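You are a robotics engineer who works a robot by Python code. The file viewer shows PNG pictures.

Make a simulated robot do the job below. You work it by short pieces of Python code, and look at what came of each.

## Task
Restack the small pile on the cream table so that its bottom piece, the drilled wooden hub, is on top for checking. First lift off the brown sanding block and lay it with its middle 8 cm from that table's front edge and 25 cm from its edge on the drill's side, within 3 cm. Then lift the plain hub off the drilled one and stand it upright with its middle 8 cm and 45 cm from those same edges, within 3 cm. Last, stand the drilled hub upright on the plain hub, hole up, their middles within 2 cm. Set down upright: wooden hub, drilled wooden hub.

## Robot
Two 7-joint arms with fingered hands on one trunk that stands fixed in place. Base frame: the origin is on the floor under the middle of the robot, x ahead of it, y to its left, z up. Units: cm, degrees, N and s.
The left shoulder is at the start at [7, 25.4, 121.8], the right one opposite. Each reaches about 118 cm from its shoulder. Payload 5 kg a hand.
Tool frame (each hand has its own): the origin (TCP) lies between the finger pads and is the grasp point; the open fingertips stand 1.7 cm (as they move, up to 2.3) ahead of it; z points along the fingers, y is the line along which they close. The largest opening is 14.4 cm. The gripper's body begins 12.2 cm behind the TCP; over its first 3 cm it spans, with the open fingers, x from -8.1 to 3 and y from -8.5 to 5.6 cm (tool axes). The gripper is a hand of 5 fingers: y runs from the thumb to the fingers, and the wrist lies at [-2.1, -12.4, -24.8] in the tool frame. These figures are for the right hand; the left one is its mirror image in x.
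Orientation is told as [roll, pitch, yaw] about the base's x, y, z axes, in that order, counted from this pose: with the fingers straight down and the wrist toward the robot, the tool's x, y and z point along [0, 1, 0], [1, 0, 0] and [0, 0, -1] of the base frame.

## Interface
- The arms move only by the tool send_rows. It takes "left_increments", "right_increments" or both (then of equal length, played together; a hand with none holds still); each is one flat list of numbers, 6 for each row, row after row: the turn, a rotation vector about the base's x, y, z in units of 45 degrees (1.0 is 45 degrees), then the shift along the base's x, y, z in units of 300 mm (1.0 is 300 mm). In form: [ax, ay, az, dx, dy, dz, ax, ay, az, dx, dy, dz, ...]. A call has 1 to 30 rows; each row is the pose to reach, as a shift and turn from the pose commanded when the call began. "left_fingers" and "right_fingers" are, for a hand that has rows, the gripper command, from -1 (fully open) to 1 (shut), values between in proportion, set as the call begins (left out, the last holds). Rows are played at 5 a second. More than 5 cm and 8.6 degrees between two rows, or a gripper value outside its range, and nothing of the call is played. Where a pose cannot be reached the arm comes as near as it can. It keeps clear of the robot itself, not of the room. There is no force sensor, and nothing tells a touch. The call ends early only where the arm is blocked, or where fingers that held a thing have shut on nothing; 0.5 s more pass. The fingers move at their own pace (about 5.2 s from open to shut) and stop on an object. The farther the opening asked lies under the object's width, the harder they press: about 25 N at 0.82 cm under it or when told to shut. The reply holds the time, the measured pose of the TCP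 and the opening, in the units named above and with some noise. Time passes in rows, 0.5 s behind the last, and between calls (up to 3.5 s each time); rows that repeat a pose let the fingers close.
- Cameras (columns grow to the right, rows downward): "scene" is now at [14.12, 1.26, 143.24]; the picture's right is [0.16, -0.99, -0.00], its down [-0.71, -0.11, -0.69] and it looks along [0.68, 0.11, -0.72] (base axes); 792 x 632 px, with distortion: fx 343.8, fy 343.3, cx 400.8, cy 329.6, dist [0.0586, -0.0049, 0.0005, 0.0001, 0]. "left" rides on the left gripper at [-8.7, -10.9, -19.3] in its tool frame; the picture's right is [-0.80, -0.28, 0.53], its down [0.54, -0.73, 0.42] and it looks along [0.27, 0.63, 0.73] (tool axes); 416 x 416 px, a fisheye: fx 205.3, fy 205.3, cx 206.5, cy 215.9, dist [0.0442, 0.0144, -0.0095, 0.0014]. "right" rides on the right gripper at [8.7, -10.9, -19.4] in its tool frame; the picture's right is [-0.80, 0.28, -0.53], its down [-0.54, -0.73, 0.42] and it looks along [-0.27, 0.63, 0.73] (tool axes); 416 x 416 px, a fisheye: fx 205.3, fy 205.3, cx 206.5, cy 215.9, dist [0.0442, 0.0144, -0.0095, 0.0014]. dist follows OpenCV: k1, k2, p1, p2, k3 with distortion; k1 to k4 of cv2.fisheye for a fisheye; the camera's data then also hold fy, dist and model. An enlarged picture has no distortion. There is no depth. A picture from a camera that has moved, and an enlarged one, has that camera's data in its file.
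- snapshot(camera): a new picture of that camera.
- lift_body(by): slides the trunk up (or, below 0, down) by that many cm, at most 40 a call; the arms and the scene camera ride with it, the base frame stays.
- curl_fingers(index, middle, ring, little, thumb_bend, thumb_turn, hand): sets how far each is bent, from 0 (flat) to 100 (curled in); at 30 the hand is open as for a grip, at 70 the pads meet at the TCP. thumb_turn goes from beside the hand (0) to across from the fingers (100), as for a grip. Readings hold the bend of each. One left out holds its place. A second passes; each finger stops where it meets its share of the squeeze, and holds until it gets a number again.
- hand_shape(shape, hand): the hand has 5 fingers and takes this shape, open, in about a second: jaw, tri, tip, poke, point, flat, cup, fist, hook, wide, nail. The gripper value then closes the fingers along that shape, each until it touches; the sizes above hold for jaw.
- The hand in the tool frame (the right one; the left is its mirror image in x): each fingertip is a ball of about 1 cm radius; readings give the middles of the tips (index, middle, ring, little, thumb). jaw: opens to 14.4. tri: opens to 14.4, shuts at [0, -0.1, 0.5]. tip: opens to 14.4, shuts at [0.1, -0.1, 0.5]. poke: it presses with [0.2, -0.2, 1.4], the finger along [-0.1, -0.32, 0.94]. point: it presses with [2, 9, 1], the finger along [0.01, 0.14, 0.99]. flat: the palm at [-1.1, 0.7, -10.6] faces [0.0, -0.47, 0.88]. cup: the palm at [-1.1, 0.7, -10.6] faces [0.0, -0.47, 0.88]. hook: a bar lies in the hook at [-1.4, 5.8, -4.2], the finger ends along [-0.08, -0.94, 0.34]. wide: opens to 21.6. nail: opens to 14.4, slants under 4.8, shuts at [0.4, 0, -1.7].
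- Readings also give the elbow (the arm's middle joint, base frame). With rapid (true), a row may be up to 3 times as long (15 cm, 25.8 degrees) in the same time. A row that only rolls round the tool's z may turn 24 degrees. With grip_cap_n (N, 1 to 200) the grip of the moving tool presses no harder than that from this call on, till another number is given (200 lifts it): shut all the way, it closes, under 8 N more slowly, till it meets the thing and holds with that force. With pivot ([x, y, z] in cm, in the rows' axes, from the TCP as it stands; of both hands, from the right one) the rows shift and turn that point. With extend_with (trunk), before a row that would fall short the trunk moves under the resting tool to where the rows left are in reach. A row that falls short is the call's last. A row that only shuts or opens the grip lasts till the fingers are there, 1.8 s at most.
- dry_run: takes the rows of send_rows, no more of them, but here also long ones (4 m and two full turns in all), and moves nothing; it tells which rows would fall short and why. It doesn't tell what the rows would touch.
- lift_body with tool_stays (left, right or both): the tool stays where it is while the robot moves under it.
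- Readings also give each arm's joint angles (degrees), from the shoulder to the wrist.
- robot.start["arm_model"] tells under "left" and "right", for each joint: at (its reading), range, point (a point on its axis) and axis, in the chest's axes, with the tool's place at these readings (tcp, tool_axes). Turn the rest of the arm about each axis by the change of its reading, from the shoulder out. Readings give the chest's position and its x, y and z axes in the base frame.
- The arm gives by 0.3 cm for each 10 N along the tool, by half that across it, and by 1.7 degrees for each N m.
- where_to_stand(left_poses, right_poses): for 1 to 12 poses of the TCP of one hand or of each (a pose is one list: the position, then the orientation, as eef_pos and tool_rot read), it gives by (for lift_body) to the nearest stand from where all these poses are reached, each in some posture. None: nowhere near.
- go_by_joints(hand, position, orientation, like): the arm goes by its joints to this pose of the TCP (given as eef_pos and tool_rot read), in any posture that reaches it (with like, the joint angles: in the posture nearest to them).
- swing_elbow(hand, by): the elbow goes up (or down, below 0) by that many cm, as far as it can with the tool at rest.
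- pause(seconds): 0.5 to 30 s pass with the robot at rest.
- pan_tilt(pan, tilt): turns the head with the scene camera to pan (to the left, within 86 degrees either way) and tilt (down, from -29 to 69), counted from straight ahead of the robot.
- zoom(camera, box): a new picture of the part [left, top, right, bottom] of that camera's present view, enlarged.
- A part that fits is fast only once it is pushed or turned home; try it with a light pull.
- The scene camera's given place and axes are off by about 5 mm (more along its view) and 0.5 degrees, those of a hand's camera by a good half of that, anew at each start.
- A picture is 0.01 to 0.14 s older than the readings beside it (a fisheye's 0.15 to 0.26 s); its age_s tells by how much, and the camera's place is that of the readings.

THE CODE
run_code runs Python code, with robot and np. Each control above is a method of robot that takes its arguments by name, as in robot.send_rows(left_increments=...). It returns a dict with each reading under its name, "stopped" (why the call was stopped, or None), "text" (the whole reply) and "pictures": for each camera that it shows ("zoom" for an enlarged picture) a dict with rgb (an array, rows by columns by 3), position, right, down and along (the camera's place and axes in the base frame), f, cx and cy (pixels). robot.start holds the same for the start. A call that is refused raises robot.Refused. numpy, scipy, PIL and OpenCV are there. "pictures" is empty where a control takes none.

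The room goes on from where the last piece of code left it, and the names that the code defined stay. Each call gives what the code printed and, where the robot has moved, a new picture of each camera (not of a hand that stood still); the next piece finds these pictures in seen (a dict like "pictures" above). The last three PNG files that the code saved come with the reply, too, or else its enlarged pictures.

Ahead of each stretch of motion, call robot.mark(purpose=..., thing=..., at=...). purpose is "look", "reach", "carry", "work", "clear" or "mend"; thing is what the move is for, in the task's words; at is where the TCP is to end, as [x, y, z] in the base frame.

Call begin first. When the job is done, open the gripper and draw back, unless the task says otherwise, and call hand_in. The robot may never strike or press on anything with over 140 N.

Request:
begin()

```text
The code runs in /workdir/runs/start0.
time: 0.0
left_eef_pos: [80.42, 29.17, 118.84]
left_tool_rot: [0.1, 0.1, 0.1]
left_grip_width: 14.35
left_shape: jaw
left_bend: [30.0, 30.0, 30.0, 30.0, 30.0, 97.0]
left_fingertips: [[-0.89, 8.08, 0.49], [1.54, 8.18, 0.58], [3.92, 8.3, -0.06], [6.13, 8.02, -2.55], [0.0, -8.35, 0.28]]
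left_joint angles: [67.1, 27.2, -20.1, 98.0, 37.0, -115.8, 24.0]
left_elbow: [47.08, 45.73, 108.61]
right_eef_pos: [79.09, -26.48, 118.15]
right_tool_rot: [0.0, 0.1, 0.0]
right_grip_width: 14.38
right_shape: jaw
right_bend: [30.0, 30.0, 30.0, 30.0, 30.0, 97.0]
right_fingertips: [[0.89, 8.09, 0.53], [-1.59, 8.26, 0.63], [-3.88, 8.31, 0.0], [-6.09, 8.02, -2.62], [-0.07, -8.26, 0.31]]
right_joint angles: [88.8, 47.3, -60.7, 101.1, -114.7, 93.8, -133.6]
right_elbow: [41.32, -57.54, 122.97]
trunk travel left (down, up): [-31.6, 62.4]
chest position: [0.96, 0.02, 121.78]
chest axes: [[1.0, 0.0004, -0.0064], [-0.0004, 1.0, 0.0003], [0.0064, -0.0003, 1.0]]
head pan, tilt: [9.0, 45.9]
at 0 s; pictures: scene, right, left
```

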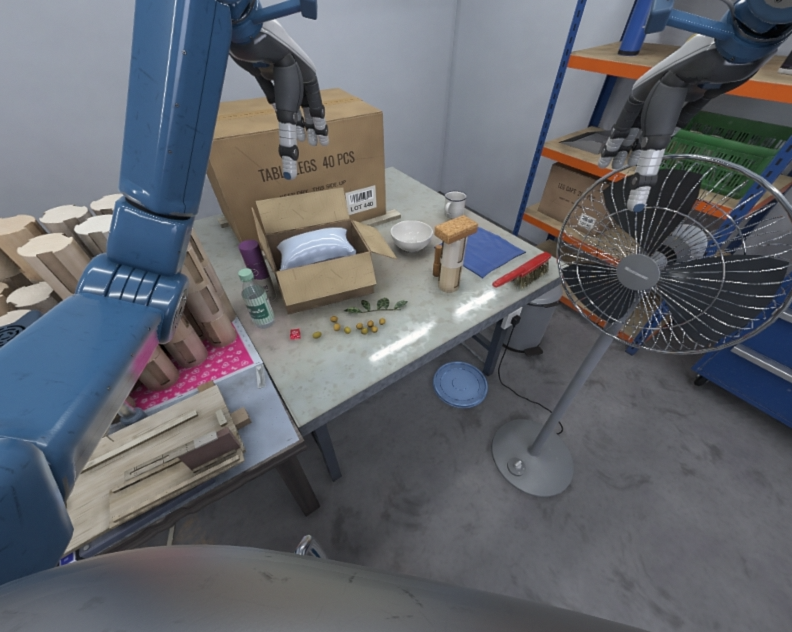

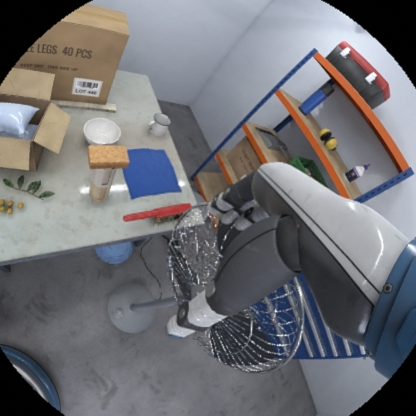

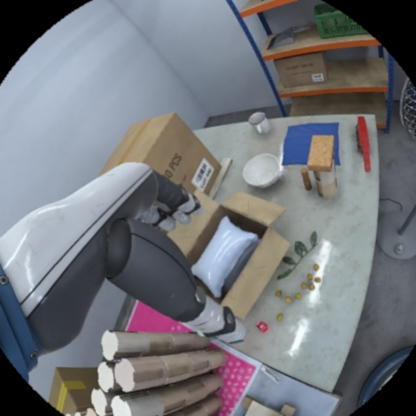

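```python
from PIL import Image
import cv2
print(robot.start.keys())
for k,v in robot.start['pictures'].items():
    print(k,{a:b for a,b in v.items() if a!='rgb'})
z1=robot.zoom(camera='scene',box=[400,190,520,310])
print(z1['text'])
print({a:b for a,b in z1['pictures']['zoom'].items() if a!='rgb'}, z1['pictures']['zoom']['rgb'].shape)
z2=robot.zoom(camera='scene',box=[200,140,600,460])
z3=robot.zoom(camera='scene',box=[0,300,340,600])
```

```text
dict_keys(['stopped', 'text', 'time', 'left_eef_pos', 'left_tool_rot', 'left_grip_width', 'left_shape', 'left_bend', 'left_fingertips', 'left_joint angles', 'left_elbow', 'right_eef_pos', 'right_tool_rot', 'right_grip_width', 'right_shape', 'right_bend', 'right_fingertips', 'right_joint angles', 'right_elbow', 'trunk travel left (down, up)', 'chest position', 'chest axes', 'head pan, tilt', 'pictures', 'arm_model'])
scene {'position': array([ 14.12,   1.26, 143.24]), 'right': array([ 0.1563, -0.9877, -0.0013]), 'down': array([-0.7132, -0.112 , -0.6919]), 'along': array([ 0.6833,  0.1091, -0.722 ]), 'f': 343.8, 'cx': 400.8, 'cy': 329.6, 'fy': 343.3, 'dist': array([ 0.0586, -0.0049,  0.0005,  0.0001,  0.    ]), 'model': 'radial', 'age_s': 0.105}
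right {'position': array([ 68.16, -17.71, 137.44]), 'right': array([ 0.2844, -0.7967,  0.5332]), 'down': array([-0.7266, -0.5419, -0.4223]), 'along': array([ 0.6254, -0.2673, -0.7331]), 'f': 205.3, 'cx': 206.5, 'cy': 215.9, 'fy': 205.3, 'dist': array([ 0.0442,  0.0144, -0.0095,  0.0014]), 'model': 'fisheye', 'age_s': 0.177}
left {'position': array([ 69.4 ,  20.43, 138.3 ]), 'right': array([-0.2839, -0.7964, -0.534 ]), 'down': array([-0.7279,  0.5415, -0.4206]), 'along': array([ 0.6241,  0.2693, -0.7334]), 'f': 205.3, 'cx': 206.5, 'cy': 215.9, 'fy': 205.3, 'dist': array([ 0.0442,  0.0144, -0.0095,  0.0014]), 'model': 'fisheye', 'age_s': 0.231}
5.31 times; it has an f, cx and cy of its own
{'position': array([ 14.12,   1.26, 143.24]), 'right': array([ 0.1563, -0.9877, -0.0013]), 'down': array([-0.7132, -0.112 , -0.6919]), 'along': array([ 0.6833,  0.1091, -0.722 ]), 'f': 1825.4, 'cx': 83.8, 'cy': 735.9, 'age_s': 0.105} (632, 792, 3)
at 0 s; pictures: 002_zoom.png, 003_zoom.png, 004_zoom.png
```

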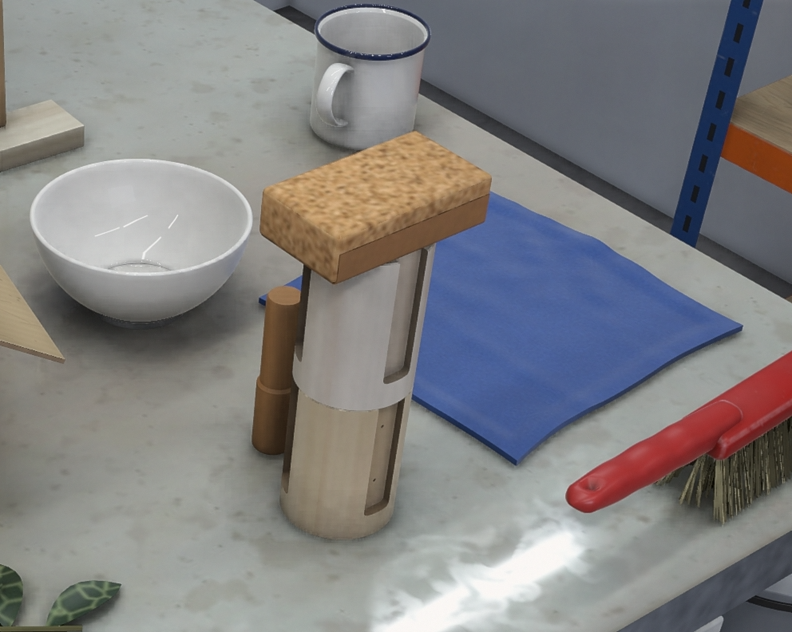

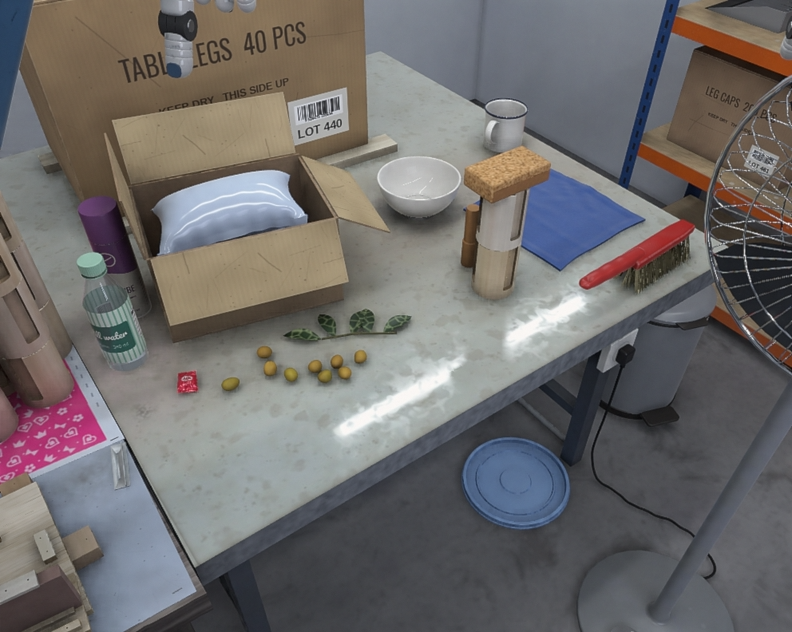

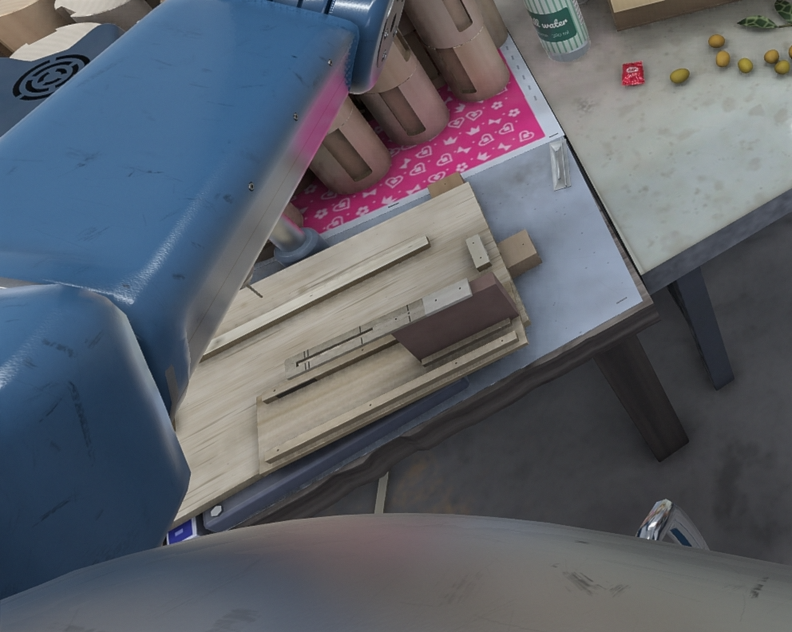

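```python
z4=robot.zoom(camera='right',box=[65,130,145,210])
z5=robot.zoom(camera='left',box=[280,125,360,205])
z6=robot.zoom(camera='scene',box=[0,290,190,480])
for z in (z4,z5,z6):
    print({a:b for a,b in z['pictures']['zoom'].items() if a!='rgb'}, z['pictures']['zoom']['rgb'].shape)
```

```text
{'position': array([ 68.16, -17.71, 137.44]), 'right': array([ 0.2844, -0.7967,  0.5332]), 'down': array([-0.7266, -0.5419, -0.4223]), 'along': array([ 0.6254, -0.2673, -0.7331]), 'f': 767.3, 'cx': 652.0, 'cy': 417.0, 'age_s': 0.177} (416, 416, 3)
{'position': array([ 69.4 ,  20.43, 138.3 ]), 'right': array([-0.2839, -0.7964, -0.534 ]), 'down': array([-0.7279,  0.5415, -0.4206]), 'along': array([ 0.6241,  0.2693, -0.7334]), 'f': 709.8, 'cx': -264.4, 'cy': 428.8, 'age_s': 0.231} (416, 416, 3)
{'position': array([ 14.12,   1.26, 143.24]), 'right': array([ 0.1563, -0.9877, -0.0013]), 'down': array([-0.7132, -0.112 , -0.6919]), 'along': array([ 0.6833,  0.1091, -0.722 ]), 'f': 1175.1, 'cx': 1355.9, 'cy': 132.8, 'age_s': 0.105} (632, 792, 3)
at 0 s; pictures: 005_zoom.png, 006_zoom.png, 007_zoom.png
```

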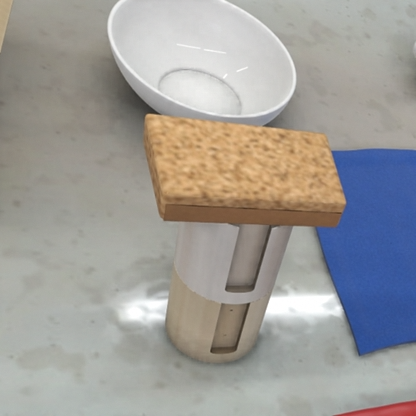

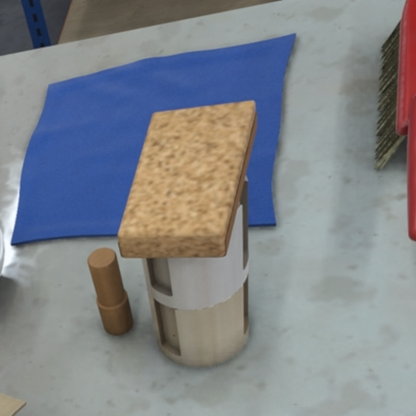

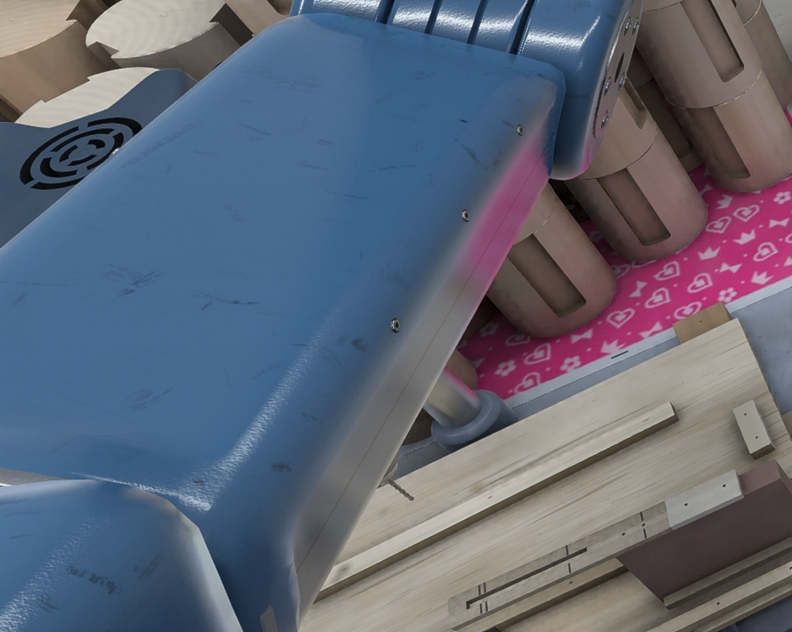

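```python
def ray(cam,u,v):
    f=cam['f'];fy=cam.get('fy',f)
    K=np.array([[f,0,cam['cx']],[0,fy,cam['cy']],[0,0,1.]])
    p=np.array([[[u,v]]],float)
    m=cam.get('model')
    if m=='fisheye': x,y=cv2.fisheye.undistortPoints(p,K,np.array(cam['dist'],float))[0,0]
    elif m=='radial': x,y=cv2.undistortPoints(p,K,np.array(cam['dist'],float))[0,0]
    else: x,y=(u-cam['cx'])/f,(v-cam['cy'])/fy
    d=x*cam['right']+y*cam['down']+cam['along']
    return np.array(cam['position'],float),d/np.linalg.norm(d)
def proj(cam,P):
    P=np.atleast_2d(np.array(P,float))-cam['position']
    Q=np.stack([P@cam['right'],P@cam['down'],P@cam['along']],1)
    f=cam['f'];fy=cam.get('fy',f)
    K=np.array([[f,0,cam['cx']],[0,fy,cam['cy']],[0,0,1.]])
    m=cam.get('model')
    if m=='fisheye': return cv2.fisheye.projectPoints(Q[:,None,:],np.zeros(3),np.zeros(3),K,np.array(cam['dist'],float))[0][:,0]
    if m=='radial': return cv2.projectPoints(Q,np.zeros(3),np.zeros(3),K,np.array(cam['dist'],float))[0][:,0]
    return np.stack([Q[:,0]/Q[:,2]*f+cam['cx'],Q[:,1]/Q[:,2]*fy+cam['cy']],1)
def tri(obs):
    A=np.zeros((3,3));b=np.zeros(3);R=[]
    for c,u,v in obs:
        o,d=ray(c,u,v);M=np.eye(3)-np.outer(d,d);A+=M;b+=M@o;R.append((o,M))
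    P=np.linalg.solve(A,b)
    return P,[round(float(np.linalg.norm(M@(P-o))),2) for o,M in R]
def onz(c,u,v,z):
    o,d=ray(c,u,v);return o+d*(z-o[2])/d[2]
np.set_printoptions(precision=2,suppress=True)
Z=lambda z:z['pictures']['zoom']
S1,R1,L1=Z(z1),Z(z4),Z(z5)
S0,R0,L0=[robot.start['pictures'][k] for k in('scene','right','left')]
for n,a,b,c in [('back left',(263,189),(146,115),(119,235)),('front left',(337,250),(163,204),(227,236)),('front right',(490,177),(346,207),(255,101)),('back right',(416,131),(327,135),(154,113))]:
    print(n,tri([(S1,*a),(R1,*b),(L1,*c)]))
print('peg top',tri([(S1,284,295),(L1,102,257)]))
z7=robot.zoom(camera='scene',box=[240,350,360,470])
z8=robot.zoom(camera='left',box=[240,250,360,400])
z9=robot.zoom(camera='right',box=[0,160,100,280])
```

```text
back left (array([102.93,   5.26,  93.1 ]), [0.45, 0.27, 0.27])
front left (array([98.35,  0.9 , 92.63]), [0.54, 0.29, 0.29])
front right (array([106.07,  -6.76,  93.1 ]), [0.52, 0.34, 0.22])
back right (array([110.61,  -2.59,  93.05]), [0.44, 0.3, 0.24])
peg top (array([109.02,   4.07,  83.07]), [0.26, 0.26])
at 0 s; pictures: 008_zoom.png, 009_zoom.png, 010_zoom.png
```

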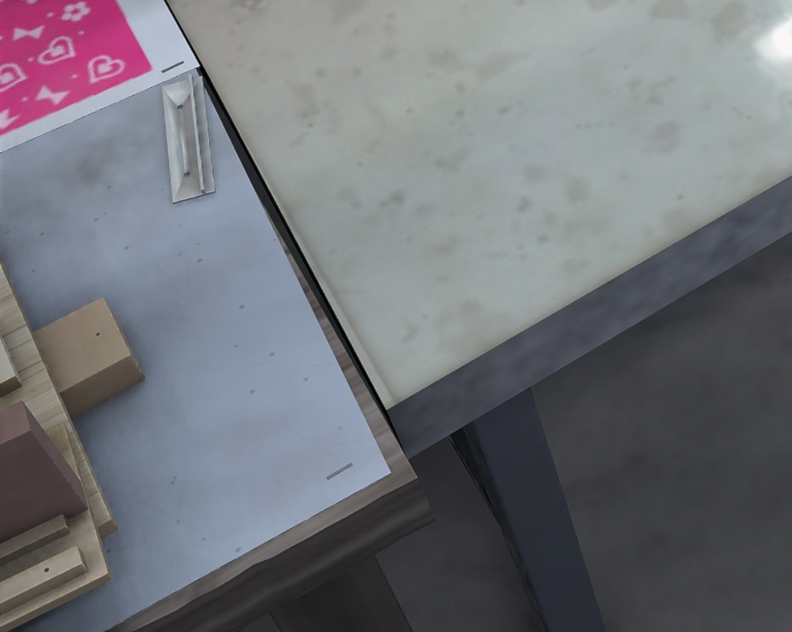

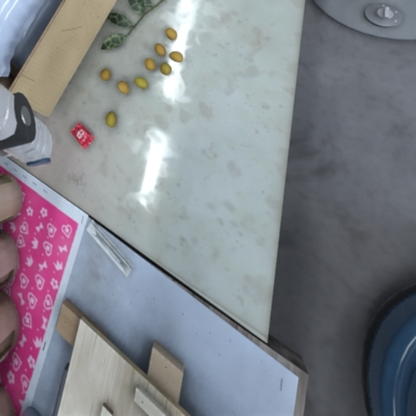

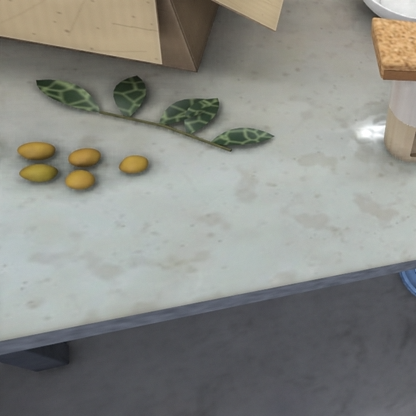

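```python
S2,S7,L8,R9=Z(z2),Z(z7),Z(z8),Z(z9)
print('corner',tri([(S7,387,409),(L8,268,341)]))
print('cloth front corner',tri([(S1,517,462),(R1,359,354),(L1,275,225)]))
print('cloth left corner',tri([(S1,260,300),(L1,12,244)]))
print('cloth right corner',tri([(S1,742,327),(L1,296,34)]))
print('sachet',tri([(S2,188,382),(L8,83,135)]))
print('olive',tri([(S2,361,357),(L8,171,34),(R9,134,164)]))
print('box corner',tri([(S2,343,298),(R9,197,71)]))
za=robot.zoom(camera='scene',box=[470,210,590,330])
zb=robot.zoom(camera='left',box=[330,95,410,175])
zc=robot.zoom(camera='right',box=[120,160,220,260])
```

```text
corner (array([48.12, 29.62, 71.85]), [0.32, 0.32])
cloth front corner (array([109.99, -11.61,  71.64]), [0.31, 0.25, 0.21])
cloth left corner (array([124.99,   6.23,  72.33]), [0.24, 0.24])
cloth right corner (array([126.91, -26.69,  72.27]), [0.21, 0.21])
sachet (array([74.79, 40.58, 72.59]), [0.22, 0.22])
olive (array([84.1 , 17.57, 71.91]), [0.28, 0.38, 0.39])
box corner (array([98.14, 23.47, 70.59]), [0.26, 0.26])
at 0 s; pictures: 011_zoom.png, 012_zoom.png, 013_zoom.png
```

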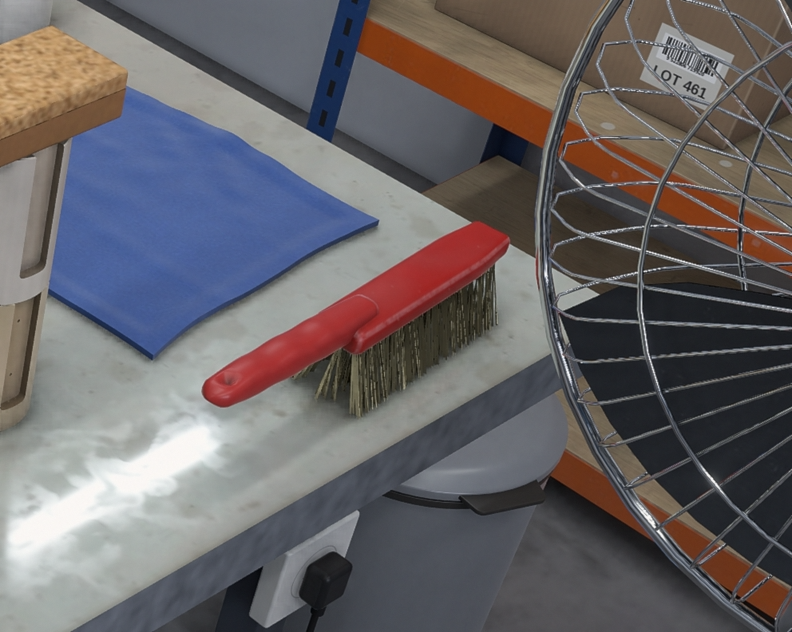

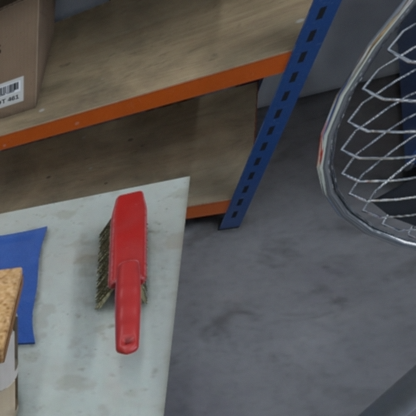

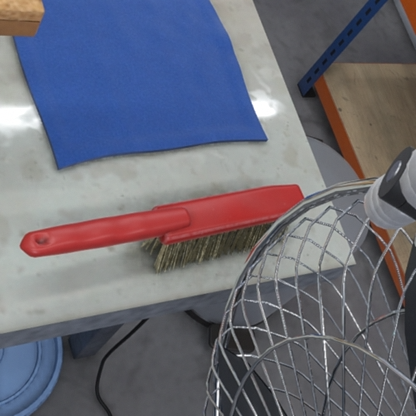

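```python
Sa,Lb,Rc=Z(za),Z(zb),Z(zc)
from scipy.optimize import least_squares
from scipy.spatial.transform import Rotation as Rot
tracks={
'bl':[('S',S1,263,189),('R',R1,146,115),('L',L1,119,235)],
'fl':[('S',S1,337,250),('R',R1,163,204),('L',L1,227,236)],
'fr':[('S',S1,490,177),('R',R1,346,207),('L',L1,255,101)],
'br':[('S',S1,416,131),('R',R1,327,135),('L',L1,154,113)],
'peg':[('S',S1,284,295),('L',L1,102,257)],
'c0':[('S',S7,387,409),('L',L8,268,341)],
'c1':[('L',Lb,190,177),('R',Rc,355,263)],
'clf':[('S',S1,517,461),('R',R1,359,353),('L',L1,275,224)],
'cll':[('S',S1,260,299),('L',L1,12,243)],
'clr':[('S',S1,742,326),('L',L1,296,34),('R',Rc,267,139)],
'sach':[('S',S2,188,382),('L',L8,83,135)],
'ol':[('S',S2,361,357),('L',L8,171,34),('R',R9,134,164)],
'ol2':[('S',S2,344.5,373),('L',L8,176,56),('R',R9,80,179)],
'ol3':[('S',S2,231,384),('L',L8,111,119)],
'hole':[('S',Sa,228,380),('L',Lb,127,340),('R',Rc,42,240)],
}
def adj(cam,p):
    c=dict(cam);R=Rot.from_rotvec(np.radians(p[3:6])).as_matrix()
    c['position']=cam['position']+p[:3]
    for k in('right','down','along'): c[k]=R@cam[k]
    return c
names=list(tracks)
P0=np.array([tri([o[1:] for o in tracks[n]])[0] for n in names])
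idx={'S':0,'R':6,'L':12}
def res(x):
    r=[];P=x[18:].reshape(-1,3)
    for n,p in zip(names,P):
        for k,c,u,v in tracks[n]:
            r+=list((proj(adj(c,x[idx[k]:idx[k]+6]),p)[0]-[u,v])/1.3)
    r+=list(x[:18]/np.array([.4]*3+[.35]*3+([.25]*3+[.25]*3)*2))
    r.append((P[names.index('c0'),2]-P[names.index('c1'),2])/0.05)
    for n in('clf','cll','clr'): r.append((P[names.index(n),2]-P[names.index('c1'),2]-0.3)/0.15)
    return np.array(r)
s=least_squares(res,np.r_[np.zeros(18),P0.ravel()])
off={k:s.x[i:i+6] for k,i in idx.items()}
print(off,np.sqrt(np.mean(s.fun**2)))
PT=dict(zip(names,s.x[18:].reshape(-1,3)))
for n in names: print(n,PT[n])
zt=PT['c0'][2]
A=lambda k,c:adj(c,off[k])
print('front',[onz(A(k,c),u,v,zt) for k,c,u,v in [('S',S7,791,176),('S',Sa,72,631),('S',Sa,550,353),('L',L8,305,0),('R',R9,0,340),('R',R9,415,260)]])
print('left',[onz(A(k,c),u,v,zt) for k,c,u,v in [('S',S7,202,68),('S',S7,166,0),('L',L8,90,216)]])
e=PT['c1']-PT['c0'];print(np.linalg.norm(e),np.degrees(np.arctan2(e[1],e[0])))
```

```text
{'S': array([-0.  , -0.56, -0.26,  0.16, -0.11, -0.1 ]), 'R': array([-0.13,  0.1 ,  0.24, -0.13,  0.14,  0.06]), 'L': array([ 0.13,  0.12, -0.14,  0.05, -0.13, -0.13])} 0.42123948788538934
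bl [102.91   5.13  93.12]
fl [98.37  0.79 92.56]
fr [106.17  -6.9   92.98]
br [110.67  -2.73  92.99]
peg [109.84   3.73  82.39]
c0 [48.43 29.67 71.32]
c1 [120.29 -42.42  71.31]
clf [110.1  -11.77  71.57]
cll [126.07   5.88  71.63]
clr [127.75 -27.3   71.6 ]
sach [75.21 40.52 72.29]
ol [84.11 17.44 72.  ]
ol2 [80.49 19.05 72.09]
ol3 [75.76 34.42 72.27]
hole [ 99.33 -14.77  78.35]
front [array([62.89, 15.05, 71.32]), array([85.07, -7.31, 71.32]), array([114.43, -36.83,  71.32]), array([79.97, -1.99, 71.32]), array([66.32, 11.88, 71.32]), array([ 89.43, -11.58,  71.32])]
left [array([64.8 , 45.45, 71.32]), array([68.74, 49.19, 71.32]), array([64.44, 45.43, 71.32])]
101.79287594181784 -45.092555131483
at 0 s; pictures: none, as the robot has not moved
```

```python
C0=PT['c0'].copy();U=e/np.linalg.norm(e);U[2]=0;V=np.array([-U[1],U[0],0]);ZZ=np.array([0,0,1.])
def T(u,v,h=0): return C0+u*U+v*V+h*ZZ
def uv(P): P=np.array(P)-C0; return np.array([P@U,P@V,P[2]])
def ortho(cam,u0=-10,u1=100,v0=-8,v1=50,s=9,h=0):
    uu,vv=np.meshgrid(np.arange(u0,u1,1/s),np.arange(v1,v0,-1/s))
    P=C0+uu[...,None]*U+vv[...,None]*V+h*ZZ
    q=proj(cam,P.reshape(-1,3)).reshape(*uu.shape,2).astype(np.float32)
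    im=cv2.remap(np.ascontiguousarray(cam['rgb']),q[...,0],q[...,1],cv2.INTER_CUBIC)
    for a,b in((25,8),(45,8),(0,0)):
        cv2.circle(im,(int((a-u0)*s),int((v1-b)*s)),int(3*s),(255,0,0),1)
    return im
Image.fromarray(np.vstack([ortho(A('S',S2)),ortho(A('L',L0))])).save('ortho.png')
for n in PT: print(n,uv(PT[n]))
def circ(c,r,z,n=60):
    t=np.linspace(0,2*np.pi,n);return np.stack([c[0]+r*np.cos(t),c[1]+r*np.sin(t),np.full(n,z)],1)
def draw(cam,polys,scale=1,col=(255,0,0)):
    im=cv2.resize(np.ascontiguousarray(cam['rgb']),None,fx=scale,fy=scale,interpolation=cv2.INTER_CUBIC)
    for p in polys:
        q=(proj(cam,p)+.5)*scale-.5
        cv2.polylines(im,[np.round(q*16).astype(np.int32)],False,col,1,cv2.LINE_AA,4)
    return im
zd=robot.zoom(camera='scene',box=[415,210,495,298])
ze=robot.zoom(camera='right',box=[78,140,134,206])
zf=robot.zoom(camera='left',box=[292,132,348,202])
Sd,Re,Lf=A('S',Z(zd)),A('R',Z(ze)),A('L',Z(zf))
Image.fromarray(draw(Sd,[],1.5)).save('a.png')
Image.fromarray(np.hstack([draw(Re,[],2),draw(Lf,[],2)])).save('b.png')
```

```text
bl [55.84 21.26 21.8 ]
fl [55.72 14.98 21.24]
fr [66.66 15.07 21.66]
br [66.89 21.21 21.67]
peg [61.73 25.17 11.07]
c0 [0. 0. 0.]
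c1 [101.79  -0.    -0.  ]
clf [72.89 14.42  0.25]
cll [71.66 38.2   0.31]
clr [96.35 15.95  0.28]
sach [11.23 26.62  0.97]
ol [33.86 16.63  0.68]
ol2 [30.15 15.21  0.77]
ol3 [15.93 22.71  0.95]
hole [67.41  4.68  7.03]
at 0 s; pictures: ortho.png, a.png, b.png
```

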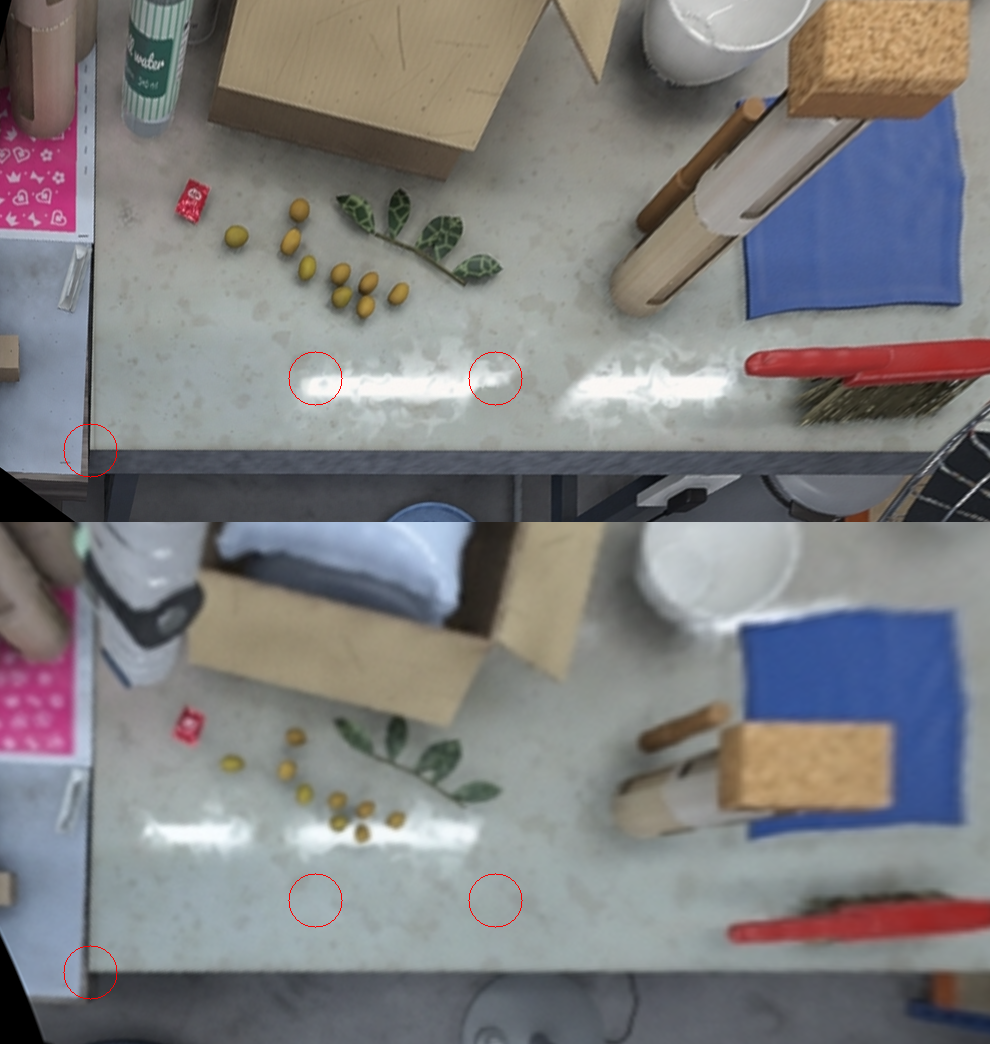

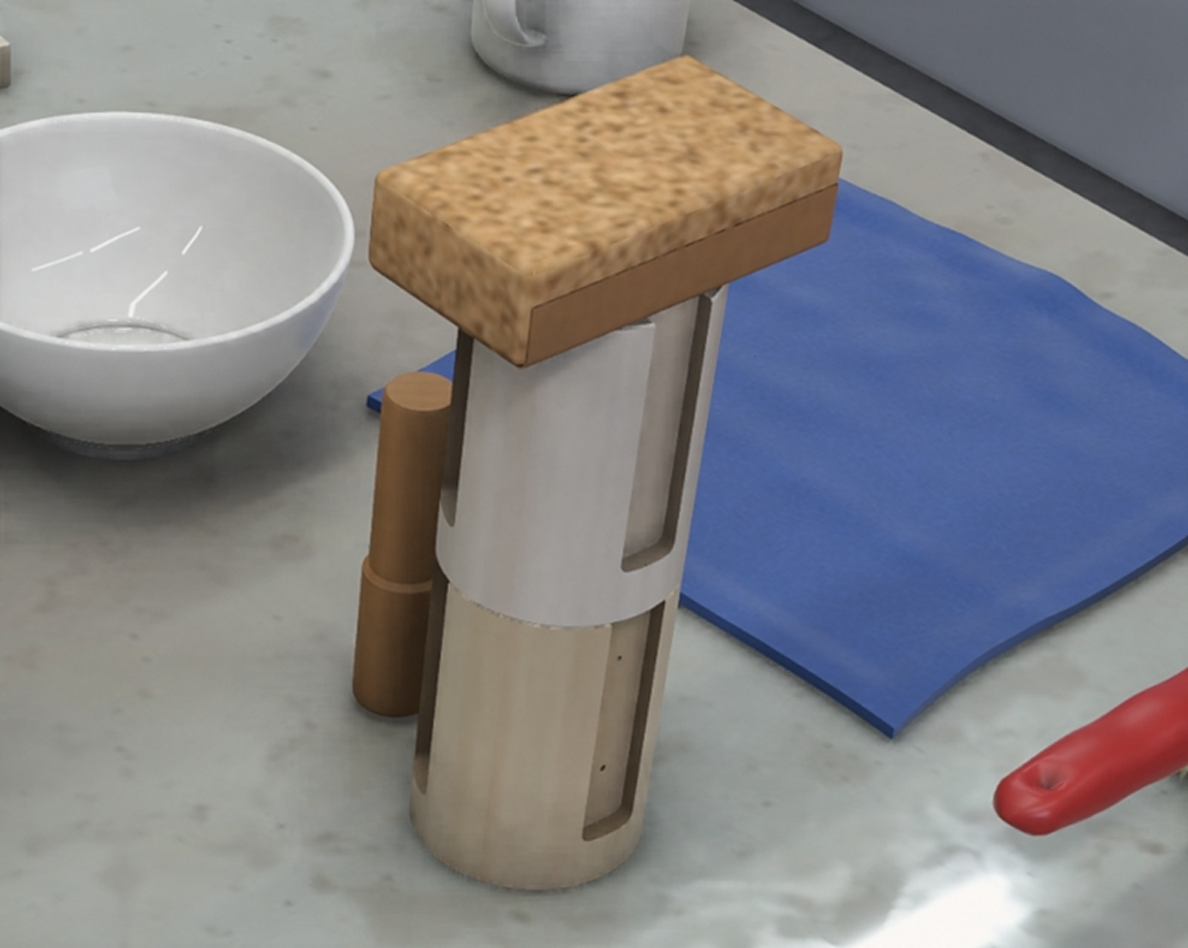

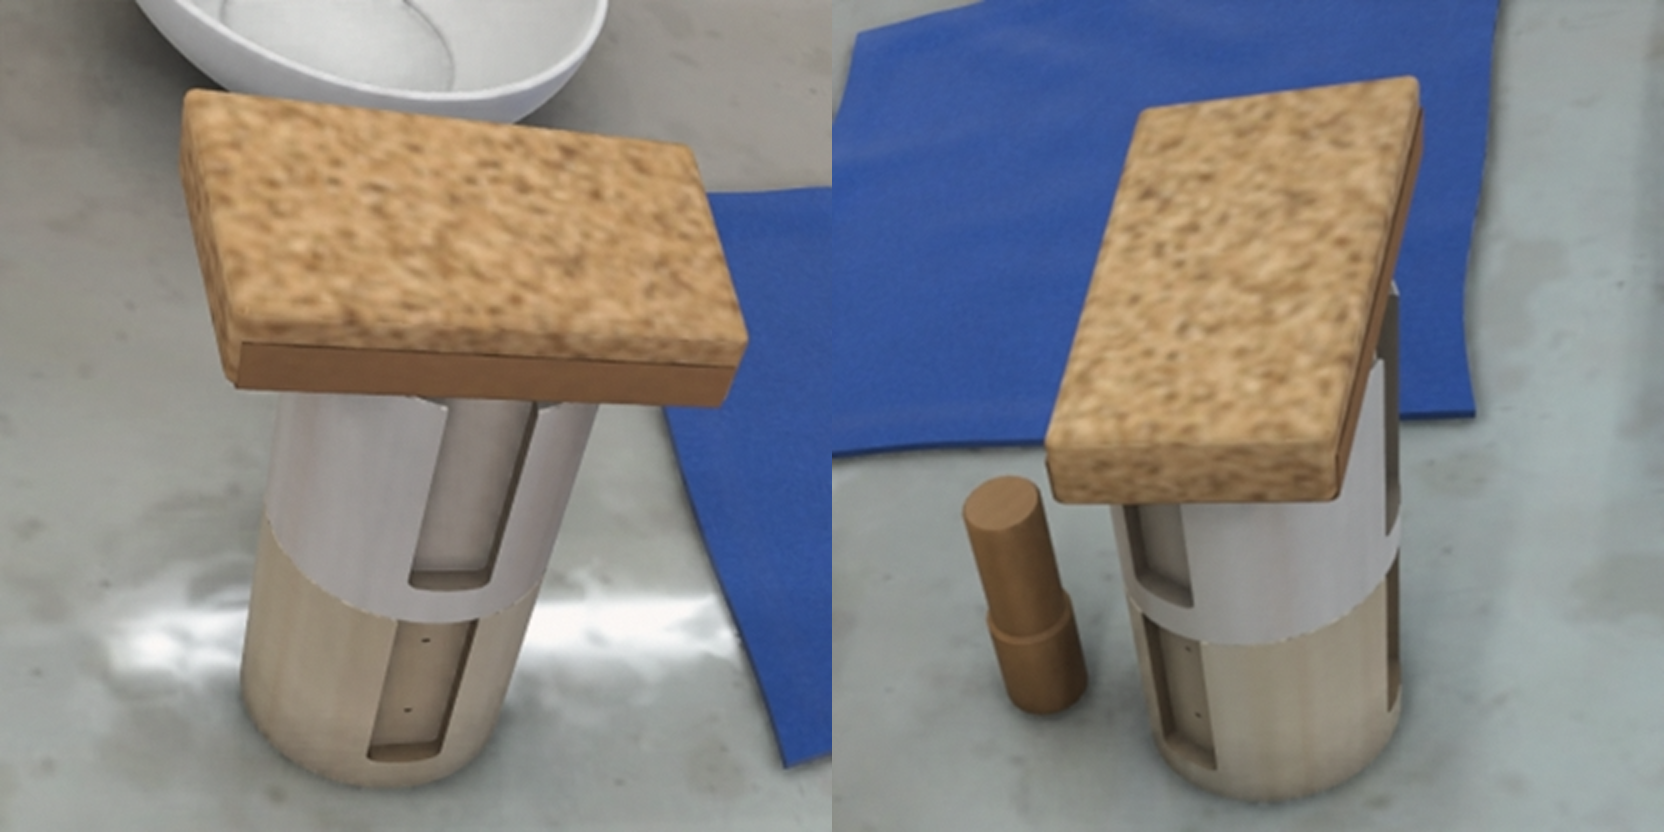

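```python
def px(s,u,v,ox=0): return ((u-ox+.5)/s-.5,(v+.5)/s-.5)
bot=[(Sd,px(1.5,*p)) for p in[(420,842),(470,877),(530,889),(590,880),(635,848)]]+[(Re,px(2,*p)) for p in[(250,720),(300,766),(380,787),(450,776),(488,745)]]+[(Lf,px(2,*p,832)) for p in[(1165,762),(1210,792),(1270,801),(1340,786),(1392,745)]]
mid=[(Sd,px(1.5,*p)) for p in[(448,583),(490,613),(550,627),(610,623),(665,602)]]+[(Re,px(2,*p)) for p in[(275,535),(320,586),(397,619),(478,619),(530,596)]]+[(Lf,px(2,*p,832)) for p in[(1143,613),(1200,642),(1280,642),(1350,612),(1390,572)]]
def r2(x):
    return [np.linalg.norm(onz(c,*p,zt)[:2]-x[:2])-x[2] for c,p in bot]+[np.linalg.norm(onz(c,*p,zt+x[3])[:2]-x[:2])-x[2] for c,p in mid]
s2=least_squares(r2,[104.5,-1,3.6,9]);print(s2.x,s2.fun,uv([*s2.x[:2],zt]))
hx,hy,hr,hh=s2.x
for n,o in [('slot top L',[(Sd,*px(1.5,655,322)),(Re,*px(2,447,406)),(Lf,*px(2,1384,360,832))]),('slot top R',[(Sd,*px(1.5,713,297)),(Re,*px(2,538,408)),(Lf,*px(2,1397,293,832))]),
 ('blk bottom fl',[(Sd,*px(1.5,524,365)),(Re,*px(2,236,387)),(Lf,*px(2,1337,498,832))]),('blk bottom fr',[(Sd,*px(1.5,829,240)),(Re,*px(2,722,406))]),
 ('slot bot L',[(Sd,*px(1.5,583,838)),(Re,*px(2,367,758)),(Lf,*px(2,1388,711,832))]),('slot2',[(Sd,*px(1.5,427,793)),(Lf,*px(2,1217,770,832))]),('pegtop',[(Sd,*px(1.5,420,391)),(Lf,*px(2,1002,503,832))])]:
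    p,r=tri(o);print(n,uv(p),r)
print('peg base',uv(onz(Lf,*px(2,1046,685,832),zt)),uv(onz(Sd,*px(1.5,391,693),zt)))
print('peg top edges',uv(onz(Lf,*px(2,963,510,832),zt+11)),uv(onz(Lf,*px(2,1040,495,832),zt+11)))
pol=[circ((hx,hy),hr,zt+k*hh) for k in range(3)]
Image.fromarray(np.hstack([draw(Sd,pol,1)[:624],draw(Lf,pol,1.5)])).save('a.png')
Image.fromarray(draw(S0,[],2)).save('b.png')
Image.fromarray(np.hstack([draw(R0,[],2),draw(L0,[],2)])).save('c.png')
print(robot.start['arm_model'])
```

```text
[104.58  -0.79   3.61   9.47] [ 0.03  0.04  0.03 -0.01 -0.05  0.01 -0.   -0.05  0.02  0.    0.02 -0.
  0.    0.07  0.08 -0.01  0.07  0.04 -0.01  0.07 -0.11 -0.11 -0.11 -0.05
  0.05 -0.04 -0.01  0.02  0.   -0.  ] [61.21 18.26  0.  ]
slot top L [60.18 14.87 19.01] [0.06, 0.1, 0.08]
slot top R [62.23 14.88 19.02] [0.08, 0.09, 0.04]
blk bottom fl [55.89 15.17 19.15] [0.05, 0.08, 0.06]
blk bottom fr [66.71 15.1  19.05] [0.07, 0.07]
slot bot L [60.24 14.91  1.65] [0.01, 0.03, 0.02]
slot2 [57.79 19.17  1.73] [0.06, 0.06]
pegtop [61.81 25.22 10.97] [0.0, 0.0]
peg base [61.78 25.34  0.  ] [61.73 25.25  0.  ]
peg top edges [61.54 26.32 11.  ] [62.05 24.17 11.  ]
{'left': {'at': [67.11, 27.16, -20.05, 98.03, 37.04, -115.84, 23.99], 'range': [[-66.0, 170.0], [-23.0, 147.0], [-147.0, 147.0], [2.0, 144.0], [-164.0, 164.0], [-115.0, 115.0], [-172.0, 172.0]], 'point': [[6.22, 17.2, 0.08], [6.22, 25.41, 0.08], [17.76, 31.81, -4.71], [46.46, 45.69, -13.03], [54.88, 42.08, -2.11], [66.18, 31.33, 22.79], [69.54, 31.34, 18.44]], 'axis': [[0.0, -1.0, 0.0003], [0.383, 0.0003, 0.9238], [-0.8219, -0.4564, 0.3409], [0.2647, -0.8359, -0.4808], [-0.3846, 0.3656, -0.8476], [-0.3213, -0.9138, -0.2484], [-0.6112, -0.0003, 0.7915]], 'slides': [False, False, False, False, False, False, False], 'tcp': [78.9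, 29.21, -1.88], 'tool_axes': [[-0.0006, 1.0, -0.0001], [0.9999, 0.0006, 0.0118], [0.0118, -0.0001, -0.9999]]}, 'right': {'at': [88.82, 47.25, -60.72, 101.15, -114.72, 93.8, -133.57], 'range': [[-66.0, 170.0], [-23.0, 147.0], [-147.0, 147.0], [2.0, 144.0], [-164.0, 164.0], [-115.0, 115.0], [-172.0, 172.0]], 'point': [[6.22, -17.14, 0.09], [6.22, -25.34, 0.09], [15.75, -35.65, -0.04], [40.26, -57.63, 1.34], [50.0, -49.76, 8.16], [64.81, -28.52, 22.04], [68.17, -28.52, 17.69]], 'axis': [[0.0, -1.0, 0.0003], [-0.0142, -0.0003, -0.9999], [0.6787, -0.7344, -0.0095], [-0.3467, -0.3317, 0.8774], [0.504, 0.723, 0.4725], [-0.5736, 0.6892, -0.4427], [0.6108, -0.0002, -0.7918]], 'slides': [False, False, False, False, False, False, False], 'tcp': [77.52, -26.4, -2.64], 'tool_axes': [[0.0, 1.0, -0.0002], [0.9999, 0.0, 0.0114], [0.0114, -0.0002, -0.9999]]}}
at 0 s; pictures: a.png, b.png, c.png
```

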